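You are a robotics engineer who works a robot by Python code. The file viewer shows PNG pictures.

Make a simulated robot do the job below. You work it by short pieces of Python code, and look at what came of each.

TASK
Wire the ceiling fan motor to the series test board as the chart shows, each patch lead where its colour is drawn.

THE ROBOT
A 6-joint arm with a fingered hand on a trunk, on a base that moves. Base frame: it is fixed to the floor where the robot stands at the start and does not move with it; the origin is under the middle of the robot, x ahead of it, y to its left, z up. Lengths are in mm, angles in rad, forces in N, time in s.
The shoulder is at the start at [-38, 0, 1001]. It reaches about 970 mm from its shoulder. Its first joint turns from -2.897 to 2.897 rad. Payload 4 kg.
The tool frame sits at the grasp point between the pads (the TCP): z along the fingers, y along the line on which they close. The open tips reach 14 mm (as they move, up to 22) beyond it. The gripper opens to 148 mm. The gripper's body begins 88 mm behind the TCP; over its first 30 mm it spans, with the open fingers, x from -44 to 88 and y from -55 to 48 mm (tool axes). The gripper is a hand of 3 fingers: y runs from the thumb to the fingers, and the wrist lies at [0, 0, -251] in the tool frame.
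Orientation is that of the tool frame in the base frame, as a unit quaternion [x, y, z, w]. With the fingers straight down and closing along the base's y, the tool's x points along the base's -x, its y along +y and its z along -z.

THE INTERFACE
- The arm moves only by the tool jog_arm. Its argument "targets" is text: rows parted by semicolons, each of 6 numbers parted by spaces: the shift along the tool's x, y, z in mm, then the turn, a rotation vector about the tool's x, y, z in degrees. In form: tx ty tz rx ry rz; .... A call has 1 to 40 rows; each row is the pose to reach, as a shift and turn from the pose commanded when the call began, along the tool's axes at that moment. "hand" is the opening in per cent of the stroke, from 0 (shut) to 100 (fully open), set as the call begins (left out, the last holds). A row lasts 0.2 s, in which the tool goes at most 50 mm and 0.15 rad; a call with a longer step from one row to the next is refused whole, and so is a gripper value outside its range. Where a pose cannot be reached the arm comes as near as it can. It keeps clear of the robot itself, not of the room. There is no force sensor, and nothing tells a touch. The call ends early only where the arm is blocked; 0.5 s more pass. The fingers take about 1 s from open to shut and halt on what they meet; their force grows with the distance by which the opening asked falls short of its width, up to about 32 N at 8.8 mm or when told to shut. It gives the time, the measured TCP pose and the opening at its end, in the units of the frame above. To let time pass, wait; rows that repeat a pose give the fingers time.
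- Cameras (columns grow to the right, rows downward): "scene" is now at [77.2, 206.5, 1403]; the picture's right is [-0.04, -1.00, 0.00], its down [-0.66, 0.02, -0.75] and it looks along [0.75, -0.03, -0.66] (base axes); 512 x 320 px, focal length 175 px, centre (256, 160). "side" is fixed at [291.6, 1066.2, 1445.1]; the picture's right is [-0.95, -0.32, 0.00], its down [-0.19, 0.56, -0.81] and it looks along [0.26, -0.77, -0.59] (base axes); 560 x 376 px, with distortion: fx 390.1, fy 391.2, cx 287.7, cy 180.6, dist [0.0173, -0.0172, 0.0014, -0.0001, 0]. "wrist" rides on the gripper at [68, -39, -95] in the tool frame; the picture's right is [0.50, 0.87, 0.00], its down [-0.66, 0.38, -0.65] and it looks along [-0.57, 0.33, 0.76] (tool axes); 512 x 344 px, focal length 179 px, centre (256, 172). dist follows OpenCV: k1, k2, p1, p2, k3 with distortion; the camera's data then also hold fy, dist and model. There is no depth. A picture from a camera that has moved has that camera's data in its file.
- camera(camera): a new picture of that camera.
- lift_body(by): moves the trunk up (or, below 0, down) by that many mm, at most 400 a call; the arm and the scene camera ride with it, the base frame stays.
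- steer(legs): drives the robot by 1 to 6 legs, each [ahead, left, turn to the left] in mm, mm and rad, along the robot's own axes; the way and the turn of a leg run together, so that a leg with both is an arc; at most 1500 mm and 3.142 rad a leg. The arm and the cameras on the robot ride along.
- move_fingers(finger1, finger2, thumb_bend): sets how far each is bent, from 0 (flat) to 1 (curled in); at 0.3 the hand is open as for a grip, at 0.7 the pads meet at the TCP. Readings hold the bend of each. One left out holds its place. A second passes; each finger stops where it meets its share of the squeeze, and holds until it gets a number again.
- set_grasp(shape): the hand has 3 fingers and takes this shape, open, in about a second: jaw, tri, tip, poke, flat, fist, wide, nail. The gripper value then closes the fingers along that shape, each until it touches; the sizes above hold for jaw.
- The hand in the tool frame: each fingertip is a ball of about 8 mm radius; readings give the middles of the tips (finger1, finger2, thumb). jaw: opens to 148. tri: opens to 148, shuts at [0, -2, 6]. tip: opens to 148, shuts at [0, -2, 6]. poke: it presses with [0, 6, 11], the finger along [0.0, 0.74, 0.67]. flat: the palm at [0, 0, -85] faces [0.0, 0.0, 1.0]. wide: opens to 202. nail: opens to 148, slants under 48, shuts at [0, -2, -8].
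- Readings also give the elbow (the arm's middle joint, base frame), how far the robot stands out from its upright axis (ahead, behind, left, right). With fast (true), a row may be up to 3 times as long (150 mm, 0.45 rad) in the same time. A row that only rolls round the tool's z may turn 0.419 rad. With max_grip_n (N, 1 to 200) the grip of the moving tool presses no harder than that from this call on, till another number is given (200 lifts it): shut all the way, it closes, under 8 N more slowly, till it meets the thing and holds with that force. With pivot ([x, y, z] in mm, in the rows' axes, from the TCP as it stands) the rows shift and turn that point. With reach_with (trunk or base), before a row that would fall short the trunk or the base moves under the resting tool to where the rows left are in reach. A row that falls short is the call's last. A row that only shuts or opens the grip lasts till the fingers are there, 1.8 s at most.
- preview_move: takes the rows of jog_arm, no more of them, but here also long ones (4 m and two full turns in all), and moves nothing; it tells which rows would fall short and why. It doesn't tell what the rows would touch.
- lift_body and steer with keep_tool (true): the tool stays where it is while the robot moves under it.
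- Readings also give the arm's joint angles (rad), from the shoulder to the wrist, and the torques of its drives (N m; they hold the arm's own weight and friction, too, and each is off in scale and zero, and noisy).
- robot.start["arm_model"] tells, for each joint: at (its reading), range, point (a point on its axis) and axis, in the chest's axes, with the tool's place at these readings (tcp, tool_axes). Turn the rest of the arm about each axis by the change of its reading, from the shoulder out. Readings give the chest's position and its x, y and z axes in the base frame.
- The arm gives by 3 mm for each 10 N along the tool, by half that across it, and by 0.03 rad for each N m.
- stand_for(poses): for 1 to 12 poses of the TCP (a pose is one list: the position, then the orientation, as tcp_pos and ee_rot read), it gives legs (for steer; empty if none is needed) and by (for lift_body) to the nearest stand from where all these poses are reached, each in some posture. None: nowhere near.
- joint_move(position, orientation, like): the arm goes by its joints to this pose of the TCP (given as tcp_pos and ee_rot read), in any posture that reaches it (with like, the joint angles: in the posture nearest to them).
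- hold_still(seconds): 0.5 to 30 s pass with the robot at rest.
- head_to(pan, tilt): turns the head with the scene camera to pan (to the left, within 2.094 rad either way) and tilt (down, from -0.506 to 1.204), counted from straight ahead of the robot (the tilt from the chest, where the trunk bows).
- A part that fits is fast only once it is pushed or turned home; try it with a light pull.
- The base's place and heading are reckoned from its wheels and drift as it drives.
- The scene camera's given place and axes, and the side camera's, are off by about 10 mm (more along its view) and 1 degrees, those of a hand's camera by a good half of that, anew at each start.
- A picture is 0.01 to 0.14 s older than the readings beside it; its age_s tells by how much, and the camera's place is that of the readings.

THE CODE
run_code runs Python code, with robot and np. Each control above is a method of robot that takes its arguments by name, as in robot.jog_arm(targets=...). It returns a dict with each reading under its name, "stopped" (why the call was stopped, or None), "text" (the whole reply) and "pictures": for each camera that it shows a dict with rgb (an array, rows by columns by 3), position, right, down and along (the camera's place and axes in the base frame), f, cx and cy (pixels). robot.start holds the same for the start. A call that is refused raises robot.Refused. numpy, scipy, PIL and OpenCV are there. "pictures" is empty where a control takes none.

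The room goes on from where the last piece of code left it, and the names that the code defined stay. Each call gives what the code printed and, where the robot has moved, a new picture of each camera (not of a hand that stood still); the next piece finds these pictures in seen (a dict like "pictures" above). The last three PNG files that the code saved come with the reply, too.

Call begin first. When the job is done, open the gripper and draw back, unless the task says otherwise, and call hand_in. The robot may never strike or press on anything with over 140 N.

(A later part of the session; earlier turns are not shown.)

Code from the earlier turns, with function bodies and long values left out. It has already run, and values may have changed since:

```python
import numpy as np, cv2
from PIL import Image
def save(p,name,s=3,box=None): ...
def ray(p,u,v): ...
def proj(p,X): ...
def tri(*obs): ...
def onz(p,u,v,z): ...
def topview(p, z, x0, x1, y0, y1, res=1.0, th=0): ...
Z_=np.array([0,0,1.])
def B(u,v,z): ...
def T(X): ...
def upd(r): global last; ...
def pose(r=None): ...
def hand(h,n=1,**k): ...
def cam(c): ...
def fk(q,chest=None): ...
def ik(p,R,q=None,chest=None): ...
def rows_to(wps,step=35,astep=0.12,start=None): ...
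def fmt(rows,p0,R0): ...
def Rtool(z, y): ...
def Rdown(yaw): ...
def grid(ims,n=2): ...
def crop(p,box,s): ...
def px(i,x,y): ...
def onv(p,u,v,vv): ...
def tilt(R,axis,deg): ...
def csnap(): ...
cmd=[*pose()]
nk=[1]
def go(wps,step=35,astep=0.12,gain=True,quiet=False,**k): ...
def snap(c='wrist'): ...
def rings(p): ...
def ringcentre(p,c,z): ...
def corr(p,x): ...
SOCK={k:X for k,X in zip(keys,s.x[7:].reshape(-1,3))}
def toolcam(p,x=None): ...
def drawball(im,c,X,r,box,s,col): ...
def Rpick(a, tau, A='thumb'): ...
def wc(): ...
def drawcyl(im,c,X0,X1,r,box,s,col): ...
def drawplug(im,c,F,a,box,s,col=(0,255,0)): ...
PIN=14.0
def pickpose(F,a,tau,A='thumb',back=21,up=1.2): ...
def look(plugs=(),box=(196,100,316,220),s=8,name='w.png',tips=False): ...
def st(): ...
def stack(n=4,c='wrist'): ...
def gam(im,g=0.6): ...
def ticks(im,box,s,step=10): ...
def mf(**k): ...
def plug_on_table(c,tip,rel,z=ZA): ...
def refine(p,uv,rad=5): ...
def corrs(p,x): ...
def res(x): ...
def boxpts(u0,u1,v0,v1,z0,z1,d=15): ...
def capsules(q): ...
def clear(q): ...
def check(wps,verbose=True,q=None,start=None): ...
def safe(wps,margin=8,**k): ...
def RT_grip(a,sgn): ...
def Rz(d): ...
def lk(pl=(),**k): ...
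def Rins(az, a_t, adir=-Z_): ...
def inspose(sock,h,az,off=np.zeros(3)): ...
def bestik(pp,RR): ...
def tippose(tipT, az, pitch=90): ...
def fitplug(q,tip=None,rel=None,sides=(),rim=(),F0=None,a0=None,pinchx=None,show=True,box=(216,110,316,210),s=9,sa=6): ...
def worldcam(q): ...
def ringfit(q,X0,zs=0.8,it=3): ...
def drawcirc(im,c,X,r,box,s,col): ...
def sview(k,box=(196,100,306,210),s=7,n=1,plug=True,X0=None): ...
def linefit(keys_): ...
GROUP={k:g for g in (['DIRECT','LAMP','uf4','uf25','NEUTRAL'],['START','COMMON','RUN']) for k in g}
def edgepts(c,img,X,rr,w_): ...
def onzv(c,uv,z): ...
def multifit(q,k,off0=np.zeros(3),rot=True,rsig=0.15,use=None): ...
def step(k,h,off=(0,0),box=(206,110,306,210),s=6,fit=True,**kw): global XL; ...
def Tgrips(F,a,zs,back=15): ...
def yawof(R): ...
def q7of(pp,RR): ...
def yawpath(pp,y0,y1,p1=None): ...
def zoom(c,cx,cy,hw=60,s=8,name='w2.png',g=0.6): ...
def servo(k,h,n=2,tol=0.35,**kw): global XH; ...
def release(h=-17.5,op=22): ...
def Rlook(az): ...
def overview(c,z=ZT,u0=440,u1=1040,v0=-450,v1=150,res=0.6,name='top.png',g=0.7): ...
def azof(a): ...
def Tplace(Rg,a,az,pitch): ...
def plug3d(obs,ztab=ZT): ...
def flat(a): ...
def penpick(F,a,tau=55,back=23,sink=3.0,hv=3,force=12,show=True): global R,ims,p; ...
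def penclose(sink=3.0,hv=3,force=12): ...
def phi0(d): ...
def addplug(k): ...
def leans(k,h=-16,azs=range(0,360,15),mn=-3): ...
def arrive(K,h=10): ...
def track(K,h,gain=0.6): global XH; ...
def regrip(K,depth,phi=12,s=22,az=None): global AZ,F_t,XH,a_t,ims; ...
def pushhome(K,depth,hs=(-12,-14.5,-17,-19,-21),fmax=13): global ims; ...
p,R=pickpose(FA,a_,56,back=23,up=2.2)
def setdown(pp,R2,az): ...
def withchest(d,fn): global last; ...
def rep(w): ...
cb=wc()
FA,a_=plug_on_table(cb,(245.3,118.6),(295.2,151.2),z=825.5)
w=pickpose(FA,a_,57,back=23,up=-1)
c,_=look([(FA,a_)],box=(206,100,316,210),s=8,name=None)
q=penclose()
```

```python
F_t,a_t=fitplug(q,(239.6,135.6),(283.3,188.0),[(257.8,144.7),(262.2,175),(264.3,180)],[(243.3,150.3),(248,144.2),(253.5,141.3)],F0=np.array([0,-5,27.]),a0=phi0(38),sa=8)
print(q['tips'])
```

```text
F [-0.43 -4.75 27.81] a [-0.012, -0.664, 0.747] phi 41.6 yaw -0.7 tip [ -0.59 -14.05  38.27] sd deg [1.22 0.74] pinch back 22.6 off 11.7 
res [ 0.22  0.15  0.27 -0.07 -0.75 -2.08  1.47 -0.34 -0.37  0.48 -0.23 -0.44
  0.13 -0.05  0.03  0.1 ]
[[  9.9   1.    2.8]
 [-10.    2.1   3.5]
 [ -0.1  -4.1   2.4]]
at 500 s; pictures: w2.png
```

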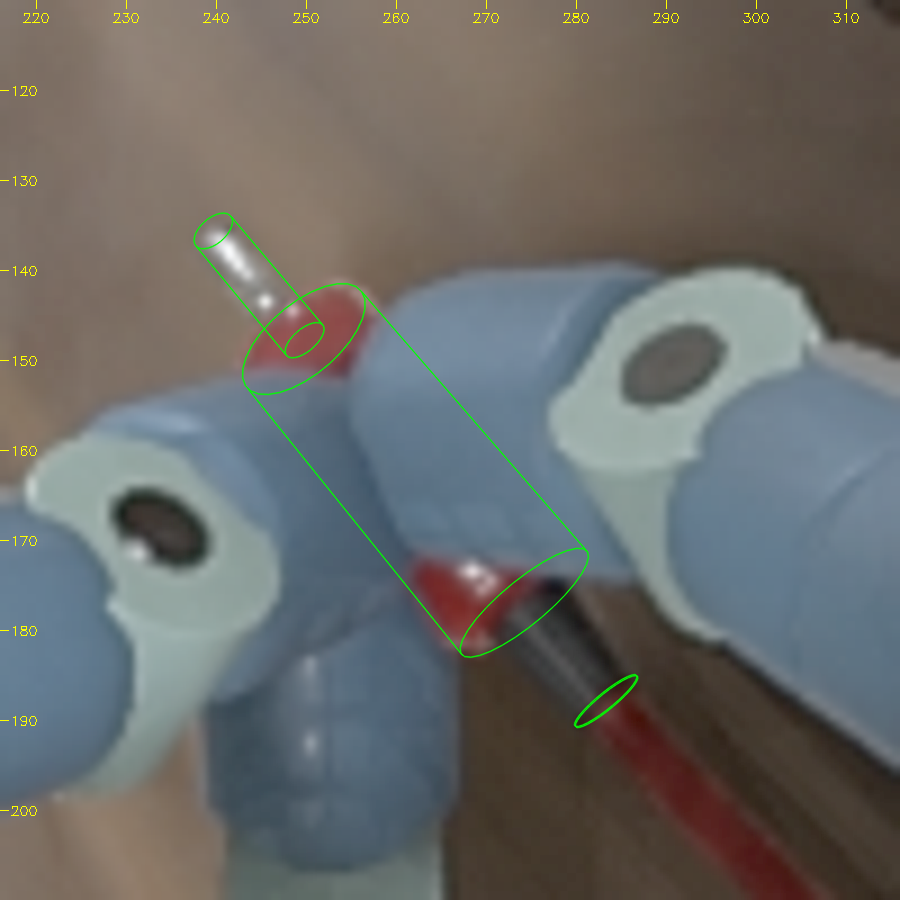

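```python
go((p+Z_*2,R),step=5,gain=False,quiet=True);st()
hand(16,4);st()
go((p+Z_*3,R),step=5,gain=False,quiet=True);st()
c,_=look([(FA,a_)],box=(206,100,316,210),s=8,name=None)
Image.fromarray(ticks(gam(_,0.55),(206,100,316,210),8)).save('w.png')
print(T(pose()[0]-cmd[0]))
```

```text
10.1 [0.7, 0.7, 0.69] [[9.9, 1.0, 2.8], [-10.0, 2.1, 3.5], [-0.1, -4.1, 2.4]] [1.62, -22.0, 0.28, -8.01, -0.71, 0.66, -0.01]
24.6 [0.64, 0.64, 0.63] [[18.0, 10.1, 5.2], [-17.1, 9.3, 6.4], [0.0, -20.2, 5.4]] [1.12, -21.39, 0.24, -6.88, -0.38, 0.41, -0.01]
23.8 [0.63, 0.64, 0.63] [[16.6, 10.2, 6.2], [-16.8, 9.2, 6.2], [0.0, -20.2, 5.4]] [1.21, -21.06, 0.26, -7.24, -0.55, 0.36, 0.03]
[ 0.99  1.29 -0.56]
at 504 s; pictures: scene, wrist, side, w.png
```

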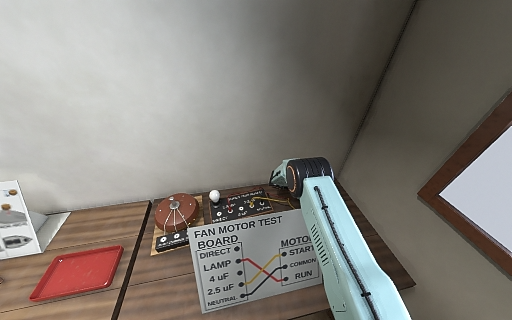

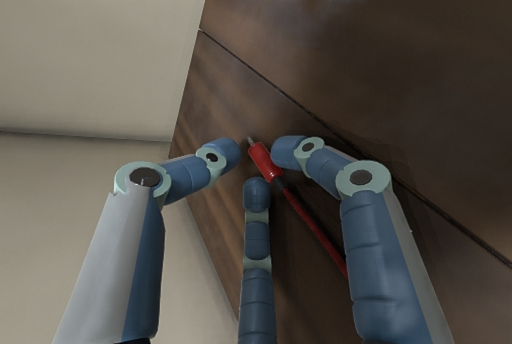

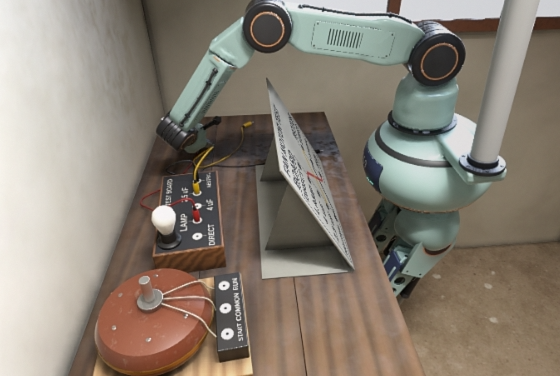

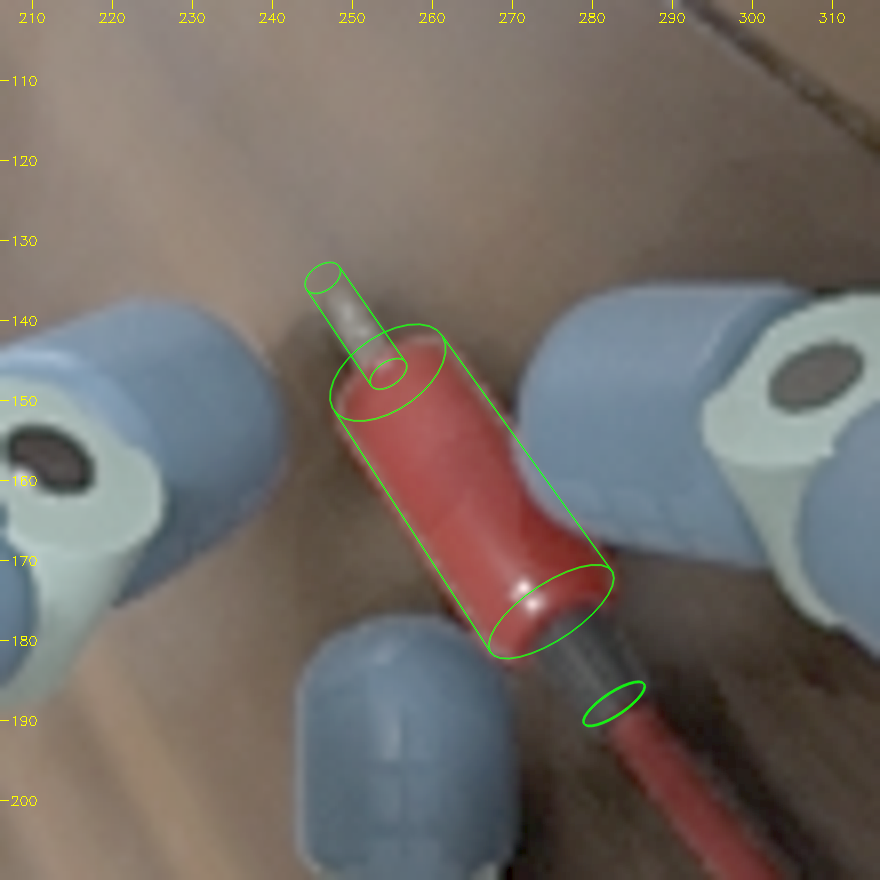

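```python
p=p-a_*1.5;ims=[]
go((p+Z_*0.0,R),step=3,gain=False,quiet=True,hand=13,max_grip_n=12);st();lk()
go((p-Z_*2.0,R),step=3,gain=False,quiet=True);st();lk()
go([(p-Z_*3.0,R),(p-Z_*3.5,R)],gain=False,quiet=True,hand=8);st();lk()
go([(p-Z_*4.0,R),(p-Z_*4.0,R)],gain=False,quiet=True,hand=3);st();lk()
for dz in (6,25):
    go((p+Z_*dz,R),step=4,gain=False,quiet=True);st();lk()
Image.fromarray(grid(ims,3)).save('w.png')
q=stack(3);zoom(q,262,162,45,11)
```

```text
19.5 [0.67, 0.67, 0.65] [[13.5, 4.8, 3.3], [-13.0, 5.8, 5.7], [0.0, -12.9, 3.2]] [1.25, -22.28, 0.22, -7.08, -0.79, 0.72, 0.05]
19.5 [0.66, 0.66, 0.65] [[15.0, 7.4, 5.2], [-14.9, 7.3, 5.5], [-0.5, -18.4, 6.1]] [0.77, -18.63, 0.28, -5.63, 0.33, -0.27, 0.03]
14.2 [0.69, 0.69, 0.67] [[11.3, 2.7, 4.0], [-12.9, 2.3, 4.1], [-0.6, -7.3, 2.4]] [1.38, -20.83, 0.19, -5.96, -0.01, 0.53, -0.01]
13.5 [0.69, 0.69, 0.68] [[11.1, 1.2, 3.8], [-11.1, 2.1, 3.8], [-0.6, -7.3, 2.4]] [0.9, -20.31, 0.12, -6.09, 0.04, 0.31, 0.05]
13.1 [0.69, 0.69, 0.68] [[10.4, 3.3, 3.8], [-11.5, 2.8, 3.5], [-0.6, -7.3, 2.4]] [1.11, -22.12, 0.4, -7.69, -0.66, 0.8, 0.01]
13.0 [0.69, 0.69, 0.68] [[10.4, 3.3, 3.8], [-11.5, 2.8, 3.5], [0.0, -5.5, 2.0]] [1.24, -21.74, 0.29, -7.98, -0.75, 0.79, -0.02]
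at 510 s; pictures: scene, wrist, side, w.png, w2.png
```

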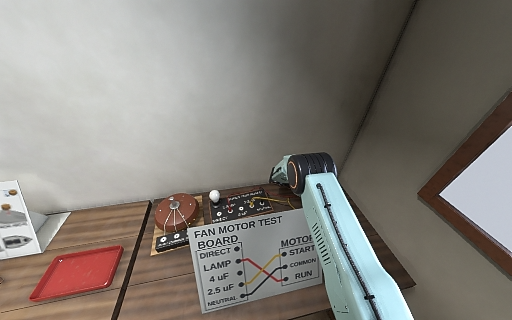

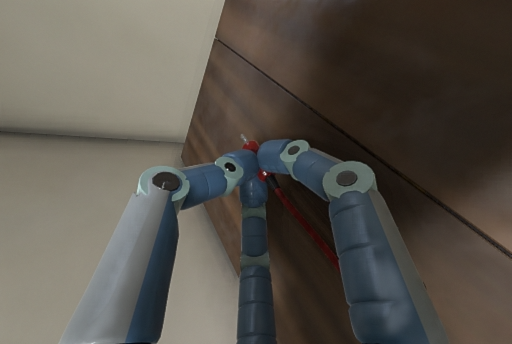

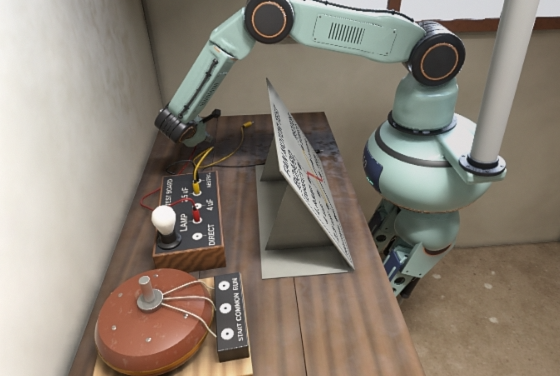

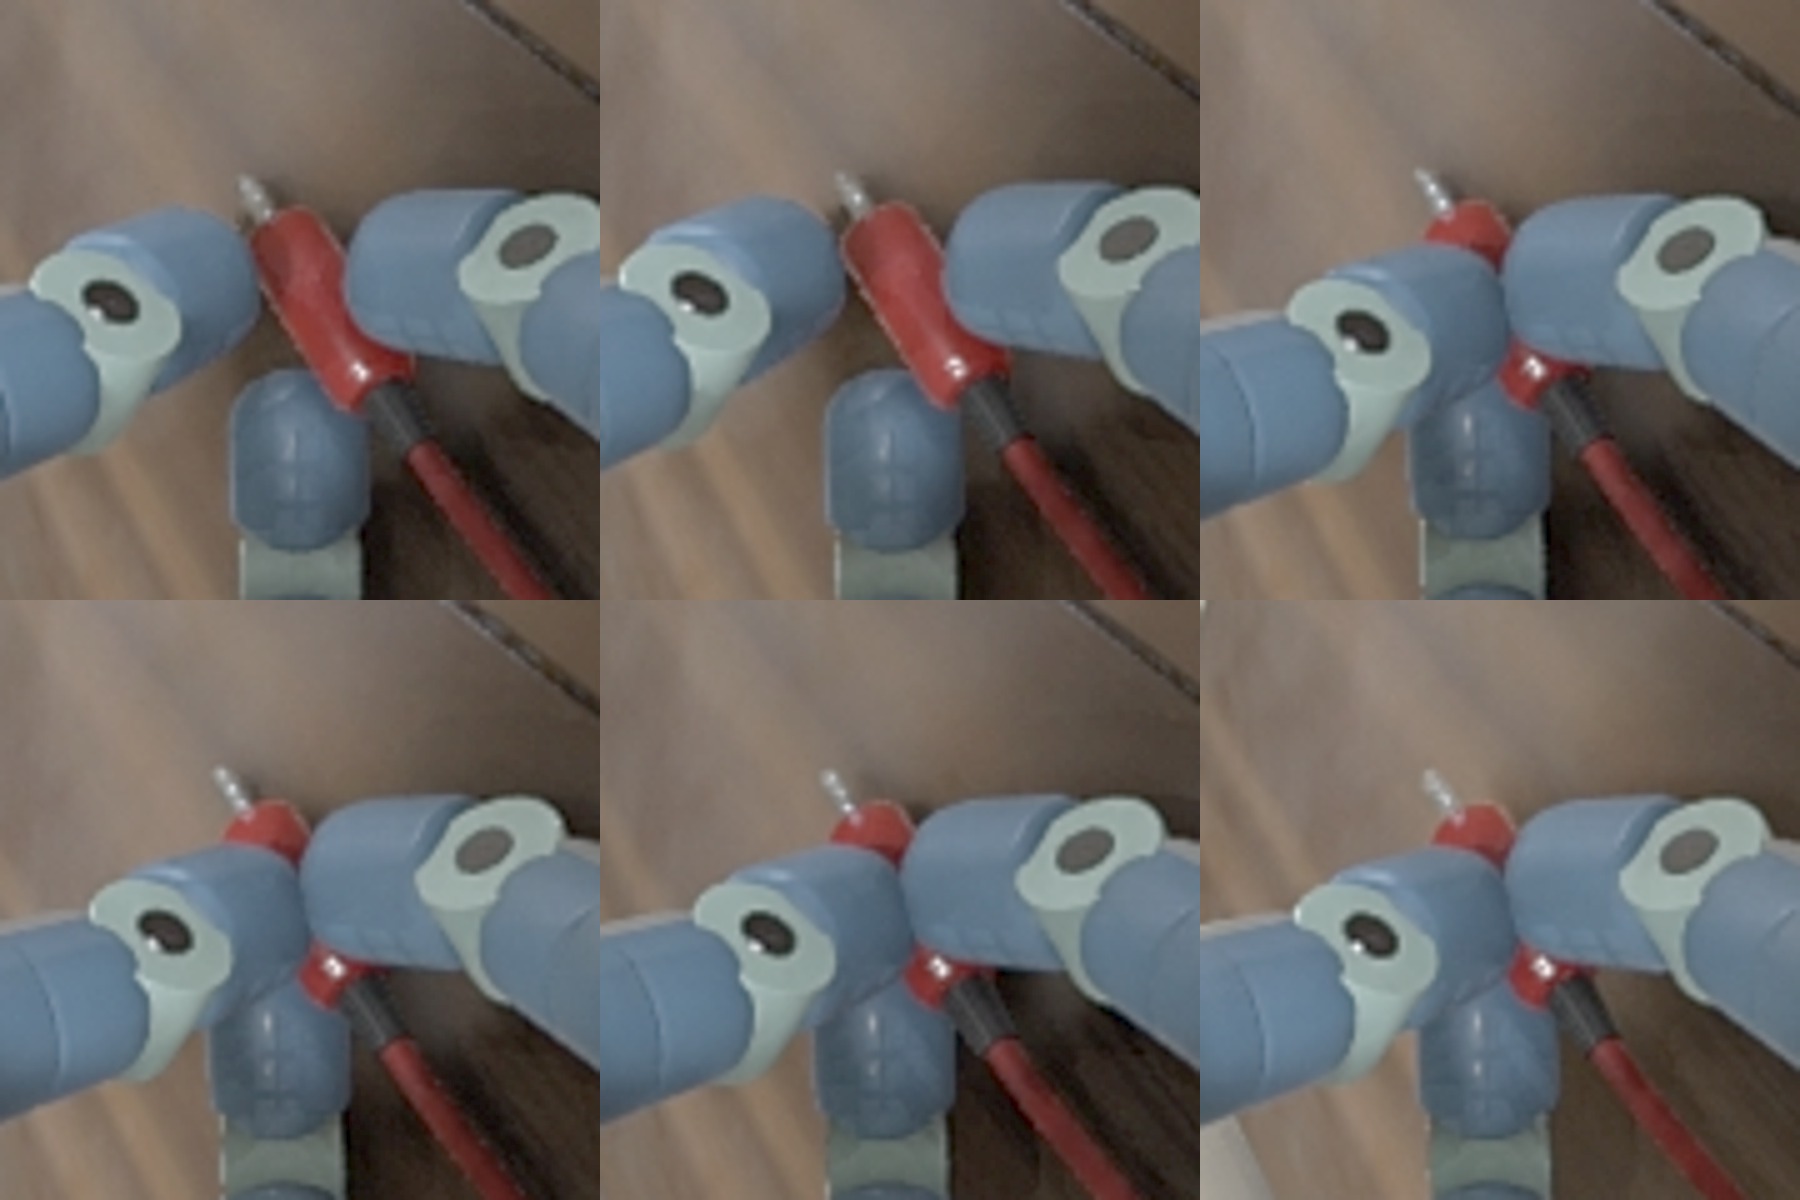

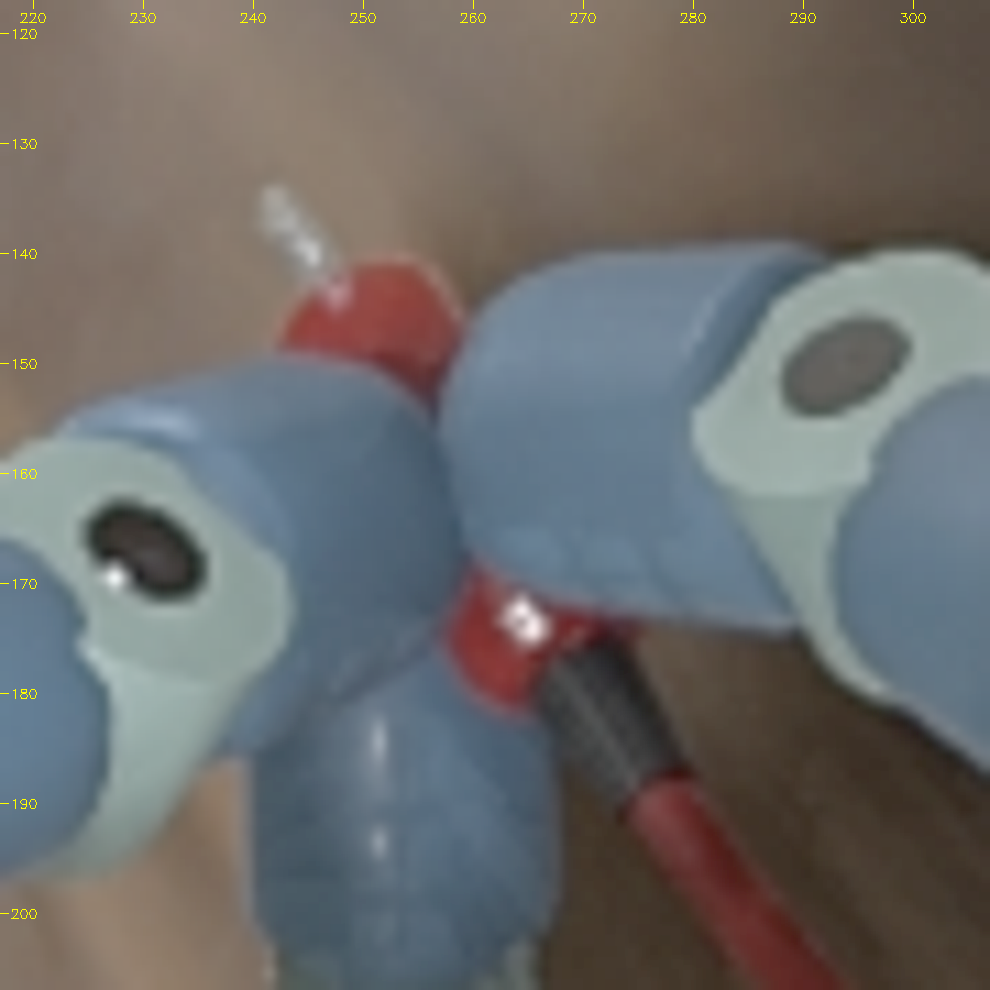

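```python
def penclose2(sink=4.0):
    global ims
    ims=[]
    go((p+Z_*0.0,R),step=3,gain=False,quiet=True,hand=13,max_grip_n=12);st();lk()
    go((p-Z_*2.0,R),step=3,gain=False,quiet=True);st();lk()
    go([(p-Z_*3.0,R),(p-Z_*3.5,R)],gain=False,quiet=True,hand=8);st();lk()
    go([(p-Z_*sink,R),(p-Z_*sink,R)],gain=False,quiet=True,hand=3);st();lk()
    for dz in (6,25):
        go((p+Z_*dz,R),step=4,gain=False,quiet=True);st();lk()
    Image.fromarray(grid(ims,3)).save('w.png')
    q=stack(3);zoom(q,262,162,45,11);return q
F_t,a_t=fitplug(q,(241.6,134.2),(276.8,189.0),[(258.6,145.2),(257.8,176)],[(242.7,148),(247,142.2),(253.5,140.2)],F0=np.array([0,-5,27.]),a0=phi0(33),sa=8)
leans('RUN',h=-12,azs=range(90,271,10))
print(T(cmd[0]+cmd[1]@(F_t+a_t*PIN)),azof(cmd[1]@a_t))
```

```text
F [-0.05 -5.21 28.74] a [0.019, -0.548, 0.836] phi 33.2 yaw 1.1 tip [  0.22 -12.88  40.44] sd deg [0.95 0.66] pinch back 25.5 off 6.8 
res [ 0.13 -0.1   0.   -0.09 -0.28  0.02 -0.74  0.34  0.29  0.05 -0.05 -0.13
 -0.01 -0.03  0.22]
RUN 90 [[0.51, -0.44, 1.67, 2.42]] [('motor', (4, 'f270')), ('shaft', (21, 'cam'))]
RUN 100 [[0.76, -0.5, 1.5, 2.36]] [('motor', (9, 'f270')), ('shaft', (41, 'cam'))]
RUN 110 [[0.95, -0.57, 1.36, 2.29]] [('motor', (10, 'f30')), ('shaft', (50, 'f30'))]
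RUN 120 [[1.11, -0.65, 1.22, 2.23]] [('motor', (11, 'f30')), ('shaft', (53, 'f30'))]
RUN 130 [[1.26, -0.73, 1.09, 2.17]] [('motor', (10, 'f30')), ('shaft', (58, 'f30'))]
RUN 140 [[1.39, -0.83, 0.96, 2.12]] [('motor', (10, 'f30')), ('chart', (61, 'fore'))]
RUN 150 [[1.51, -0.94, 0.83, 2.09]] [('motor', (11, 'f30')), ('chart', (45, 'wrist'))]
RUN 160 [[1.63, -1.07, 0.71, 2.06]] [('motor', (12, 'f30')), ('chart', (25, 'wrist'))]
RUN 170 [[1.72, -1.22, 0.59, 2.05]] [('chart', (5, 'wrist')), ('motor', (14, 'f30'))]
RUN 260 [[1.77, 1.21, 0.46, -2.08]] [('chart', (7, 'wrist')), ('motor', (12, 'f150'))]
RUN 270 [[1.68, 1.03, 0.58, -2.06]] [('motor', (11, 'f150')), ('chart', (22, 'cam'))]
[ 879.73 -285.17  852.04] 262.58808192756806
at 510 s; pictures: w2.png
```

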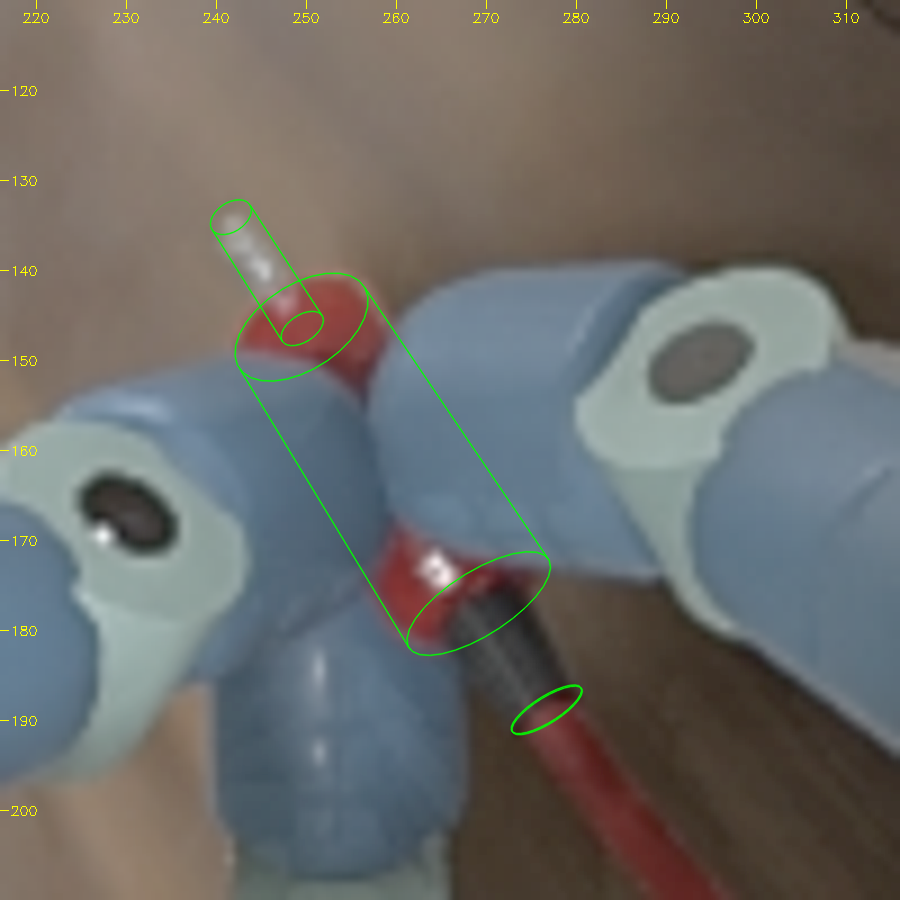

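```python
W=[tippose((882,-270,900),262,0),tippose((885,-220,950),260,25),tippose((900,-130,1000),250,60),tippose((915,-20,1010),230,75),tippose((915,90,1020),200,80),tippose((860,200,1030),170,85),tippose((800,300,1010),150,90),tippose((790,370,950),145,90),inspose(SOCK['RUN'],10,145)]
qq=None;s0=tuple(cmd)
for w in W:
    _,_,qq,_=check(w,q=qq,start=s0);s0=w
safe(W[:4],step=20,astep=0.07);st()
q=stack(2);zoom(q,262,162,45,11)
```

```text
ik err 0.0 lim 0.80 [0.02, 1.06, 0.0, 1.28, -1.09, 1.21, -0.81] {'chart': (56, 'fore'), 'plug_NEUTRAL': (53, 'wrist'), 'backwall': (35, 'wrist')}
ik err 0.0 lim 0.85 [0.08, 0.8, 0.0, 1.34, -0.63, 1.07, -1.16] {'backwall': (35, 'wrist')}
ik err 0.0 lim 0.91 [0.21, 0.67, 0.0, 1.29, 0.08, 1.1, -1.51] {'backwall': (39, 'wrist')}
ik err 0.0 lim 0.95 [0.13, 0.55, 0.0, 1.5, 0.37, 0.87, -1.26] {'backwall': (56, 'f150')}
ik err 0.0 lim 0.87 [-0.13, 0.44, 0.0, 1.7, 0.16, 0.54, -0.39] {'backwall': (59, 'f150')}
ik err 0.0 lim 0.74 [-0.5, 0.38, 0.0, 1.82, -0.65, 0.57, 1.13] {}
ik err 0.0 lim 0.75 [-0.82, 0.53, 0.0, 1.69, -0.83, 0.91, 1.84] {'chart': (27, 'palm')}
ik err 0.0 lim 0.93 [-0.92, 0.76, 0.0, 1.46, -0.79, 1.0, 1.97] {'chart': (21, 'palm')}
ik err 0.0 lim 0.93 [-0.91, 0.88, 0.0, 1.46, -0.86, 0.92, 2.07] {'chart': (49, 'palm'), 'motor': (25, 'f30')}
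cmd [ 914.55  -20.19 1052.44] read-cmd [-1.4   0.43 -0.94] [-0.22  0.24 -0.23] q [0.13, 0.55, 0.0, 1.5, 0.36, 0.87, -1.25] w 13.0
13.0 [0.69, 0.69, 0.68] [[10.4, 3.3, 3.8], [-10.3, 2.8, 4.2], [0.2, -6.9, 2.3]] [1.59, -18.29, 0.19, -9.63, 0.45, 0.01, 0.06]
at 516 s; pictures: scene, wrist, side, w2.png
```

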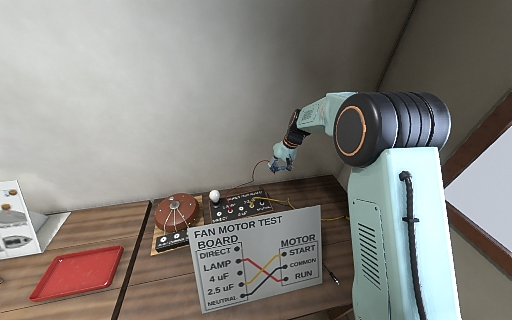

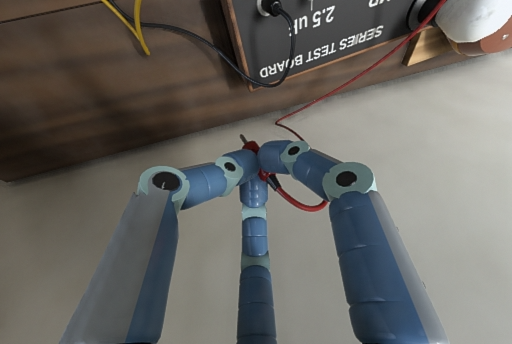

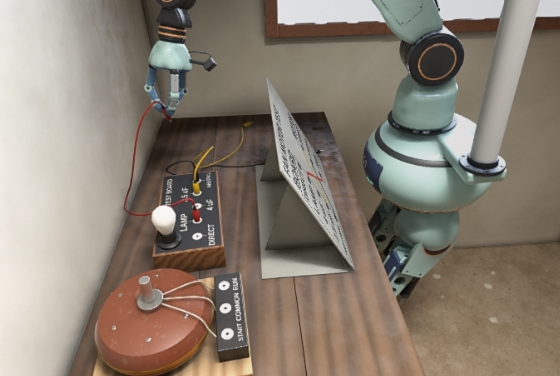

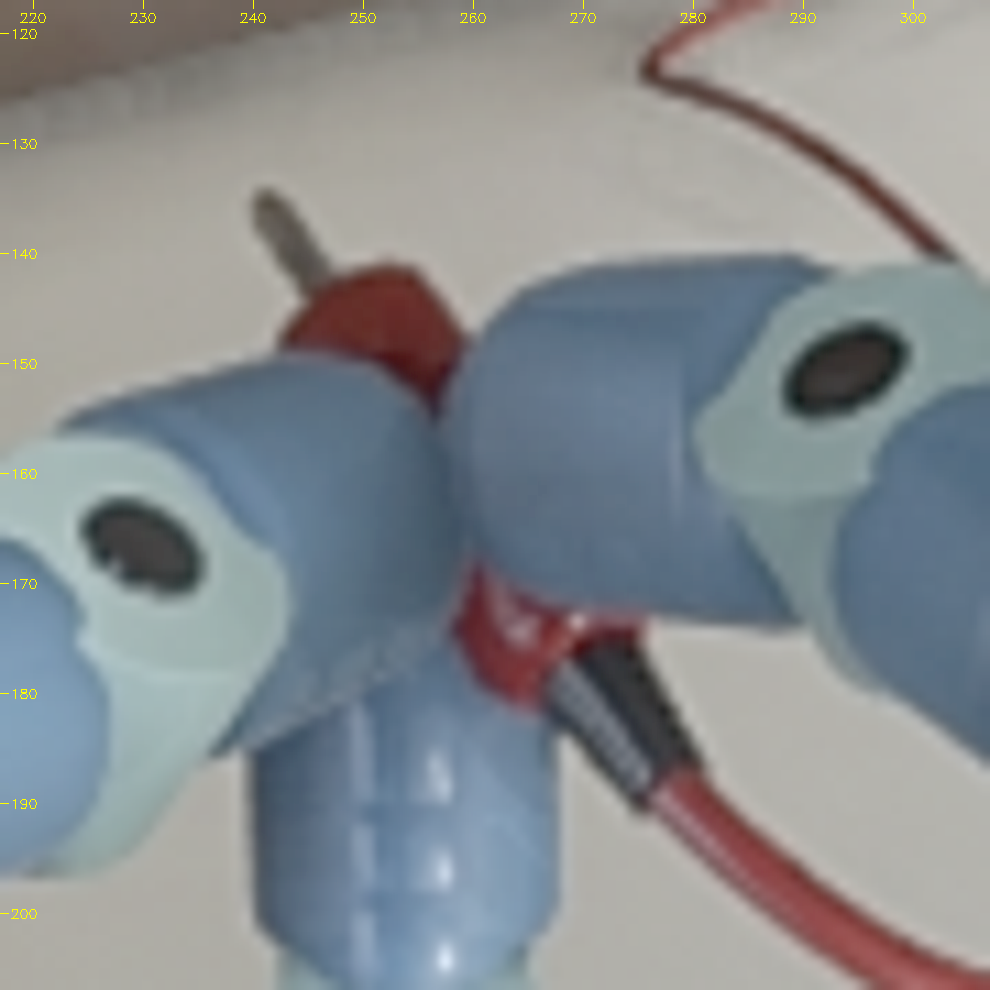

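```python
W=[tippose((905,90,1020),200,80),tippose((860,200,1030),170,85),tippose((820,310,1015),150,90),tippose((795,370,980),145,90)]
check(W);safe(W,step=20,astep=0.07);st()
q=stack(2);zoom(q,262,162,45,11)
```

```text
ik err 0.0 lim 0.74 [-0.91, 0.72, 0.0, 1.44, -0.77, 1.05, 1.91] {'chart': (42, 'palm')}
cmd [ 785.78  376.73 1020.88] read-cmd [ 4.4  -1.68 -2.58] [-0.08  0.04  0.01] q [-0.91, 0.73, 0.0, 1.43, -0.77, 1.04, 1.91] w 13.5
13.5 [0.7, 0.7, 0.68] [[10.9, 2.0, 3.5], [-10.4, 1.3, 2.8], [0.1, -5.6, 1.6]] [0.41, -20.07, 0.33, -8.95, -0.76, 0.19, 0.04]
at 522 s; pictures: scene, wrist, side, w2.png
```

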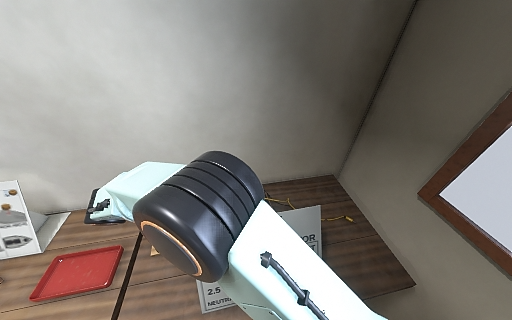

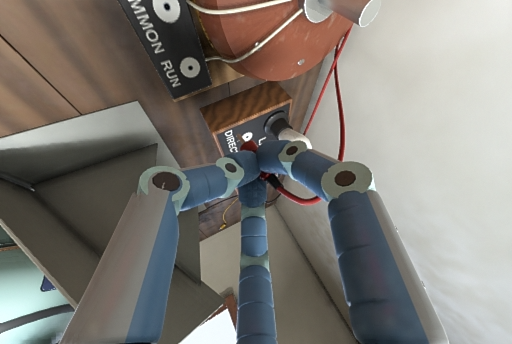

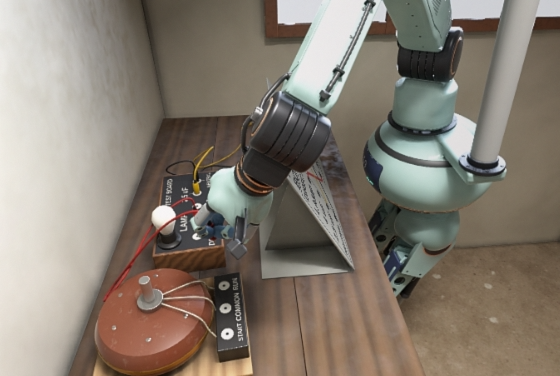

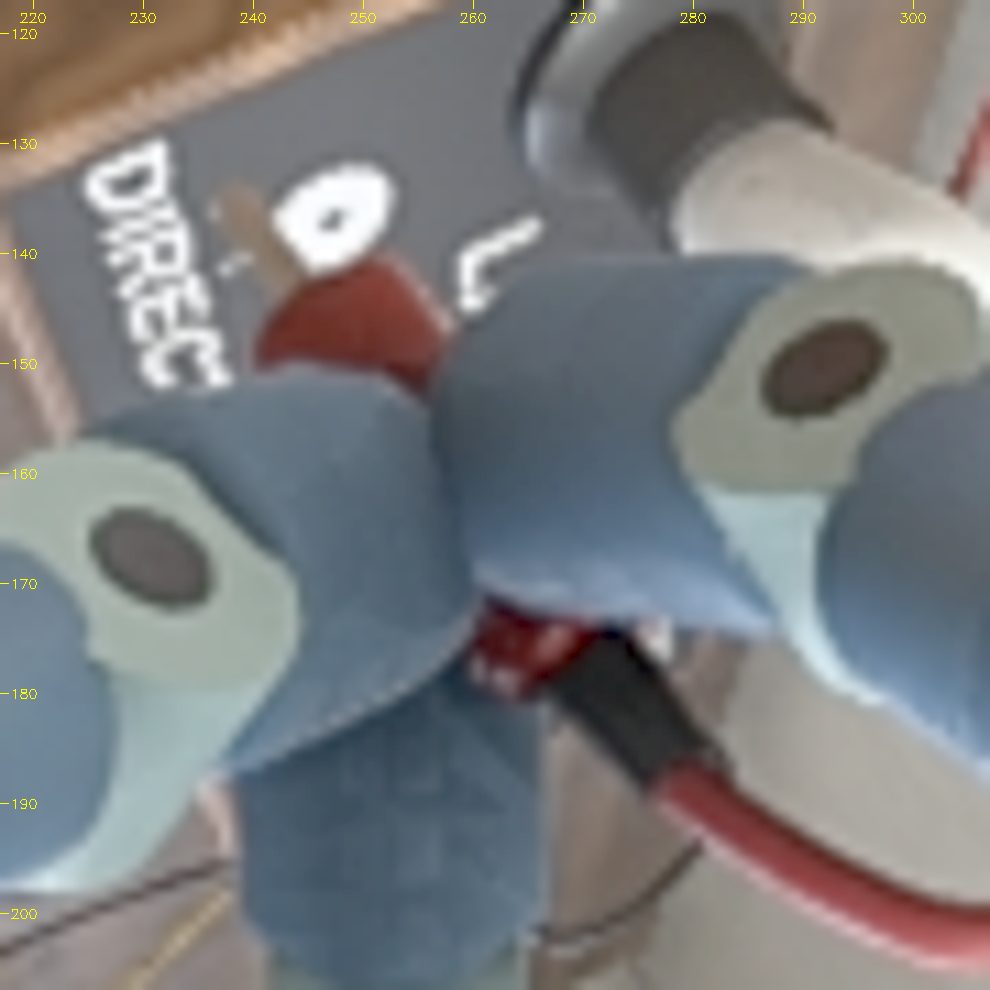

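```python
F_t,a_t=fitplug(q,(238.0,134.2),(278.0,187.8),[(257.6,146.6),(259.6,176)],[(240.5,148),(245,142.6),(252,140.2)],F0=F_t,a0=a_t,sa=8,show=False)
K='RUN';AZ=145
safe([inspose(SOCK[K],55,AZ)],step=12);safe([inspose(SOCK[K],25,AZ)],step=10)
q=stack(3);X,c,x=multifit(q,K,rsig=0.06)
box=(130,10,330,210);im=ticks(gam(crop(q,box,5),0.7),box,5)
for k in GROUP[K]: drawcirc(im,c,SOCK[k]+x[:3],10.05,box,5,(255,0,0))
Image.fromarray(im).save('w.png');zoom(q,258,158,45,11)
```

```text
F [-0.33 -6.94 27.87] a [-0.011, -0.612, 0.791] phi 37.7 yaw -0.6 tip [ -0.48 -15.5   38.94] sd deg [1.04 0.67] pinch back 24.8 off 8.3 
res [ 0.33  0.27  1.13 -0.64 -1.05 -2.23 -0.16 -0.37 -0.05 -0.63 -0.53  0.27
 -0.04 -0.22 -0.11]
cmd [780.13 377.38 963.45] read-cmd [0.09 0.61 0.75] [ 0.04  0.01 -0.1 ] q [-0.94, 0.82, 0.0, 1.47, -0.9, 1.01, 2.14] w 13.5
cmd [780.13 377.38 933.45] read-cmd [ 0.51  1.3  -2.55] [ 0.04  0.01 -0.1 ] q [-0.94, 0.88, 0.0, 1.46, -0.93, 0.98, 2.19] w 13.1
off [-0.5  -2.62  2.65] rot [0.04 0.01 0.15] r 10.16 {'COMMON': 60, 'RUN': 60} inl 1.00
at 525 s; pictures: scene, wrist, side, w.png, w2.png
```

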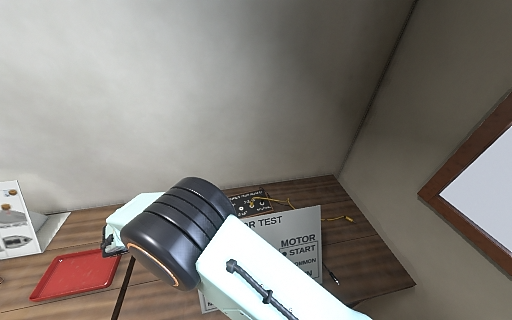

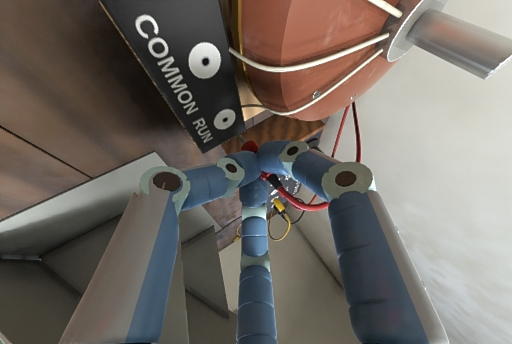

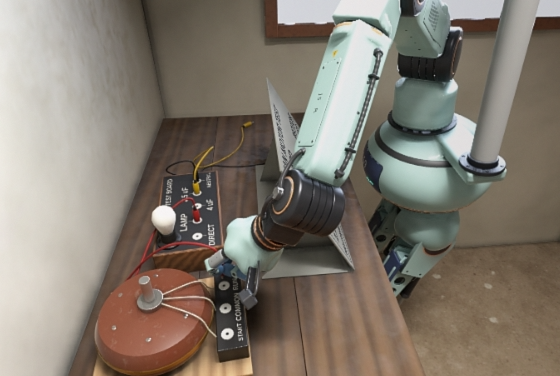

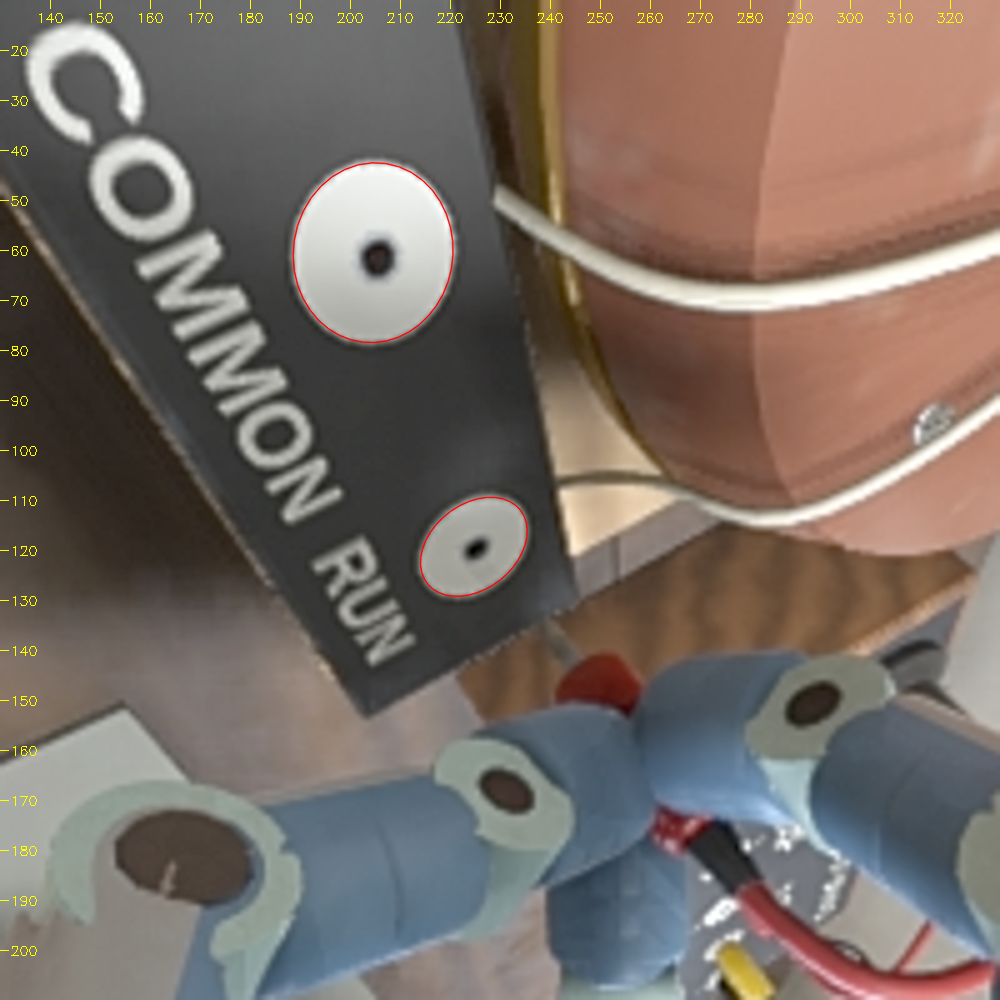

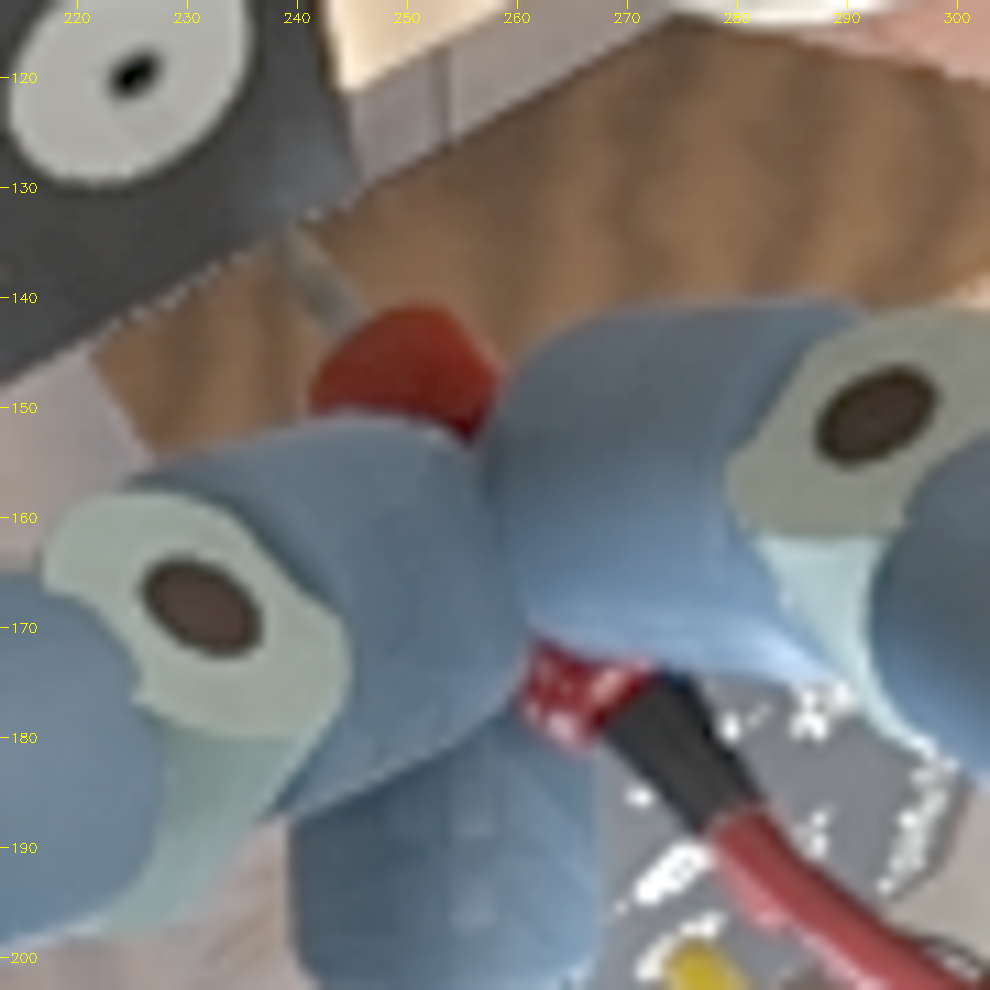

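```python
F_t,a_t=fitplug(q,(238.6,134.4),(279.6,187.6),[(258.3,146.8),(260.2,176)],[(241.3,148.5),(245.5,143),(252,140.5)],F0=F_t,a0=a_t,sa=6,show=False)
XH=X.copy();ims=[];bx=(216,110,296,200)
check(inspose(XH,-12,AZ))
q=track(K,14);q=track(K,8);q=track(K,4.5)
Image.fromarray(grid(ims,3)).save('w.png')
q=stack(3);zoom(q,258,158,45,11)
```

```text
F [-0.18 -6.43 27.67] a [-0.018, -0.62, 0.784] phi 38.3 yaw -1.0 tip [ -0.43 -15.11  38.65] sd deg [1.06 0.68] pinch back 24.1 off 7.4 
res [ 0.03  0.58  0.67 -0.25 -1.15 -1.37 -0.35 -0.21 -0.3  -0.59 -0.09  0.08
  0.02  0.06 -0.02]
ik err 0.0 lim 0.74 [-0.94, 0.94, 0.0, 1.46, -0.97, 0.94, 2.26] {'motor': (14, 'f30')}
h 14 off [-0.67 -1.77  1.61] rot [0.05 0.02 0.15] r 10.14 {'COMMON': 60, 'RUN': 60} inl 1.00
    tip-hole [ 0.18 -0.85 15.03] [[10.5, 2.5, 3.8], [-10.1, 2.4, 4.0], [0.4, -5.0, 1.3]] [-20.59, -8.14, 0.35]
h 8 off [-0.05 -2.26  2.6 ] rot [0.04 0.04 0.15] r 10.15 {'COMMON': 60, 'RUN': 55} inl 1.00
    tip-hole [-0.55  0.14  7.42] [[10.5, 2.5, 3.8], [-10.1, 2.4, 4.0], [0.4, -5.0, 1.3]] [-21.02, -7.83, 0.39]
h 4.5 off [ 0.35 -2.19  1.75] rot [0.03 0.04 0.11] r 10.14 {'COMMON': 60, 'RUN': 55} inl 1.00
    tip-hole [-0.63 -0.01  5.13] [[10.5, 2.5, 3.8], [-10.1, 2.4, 4.0], [0.4, -5.0, 1.3]] [-20.76, -8.29, 0.38]
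at 528 s; pictures: scene, wrist, side, w.png, w2.png
```

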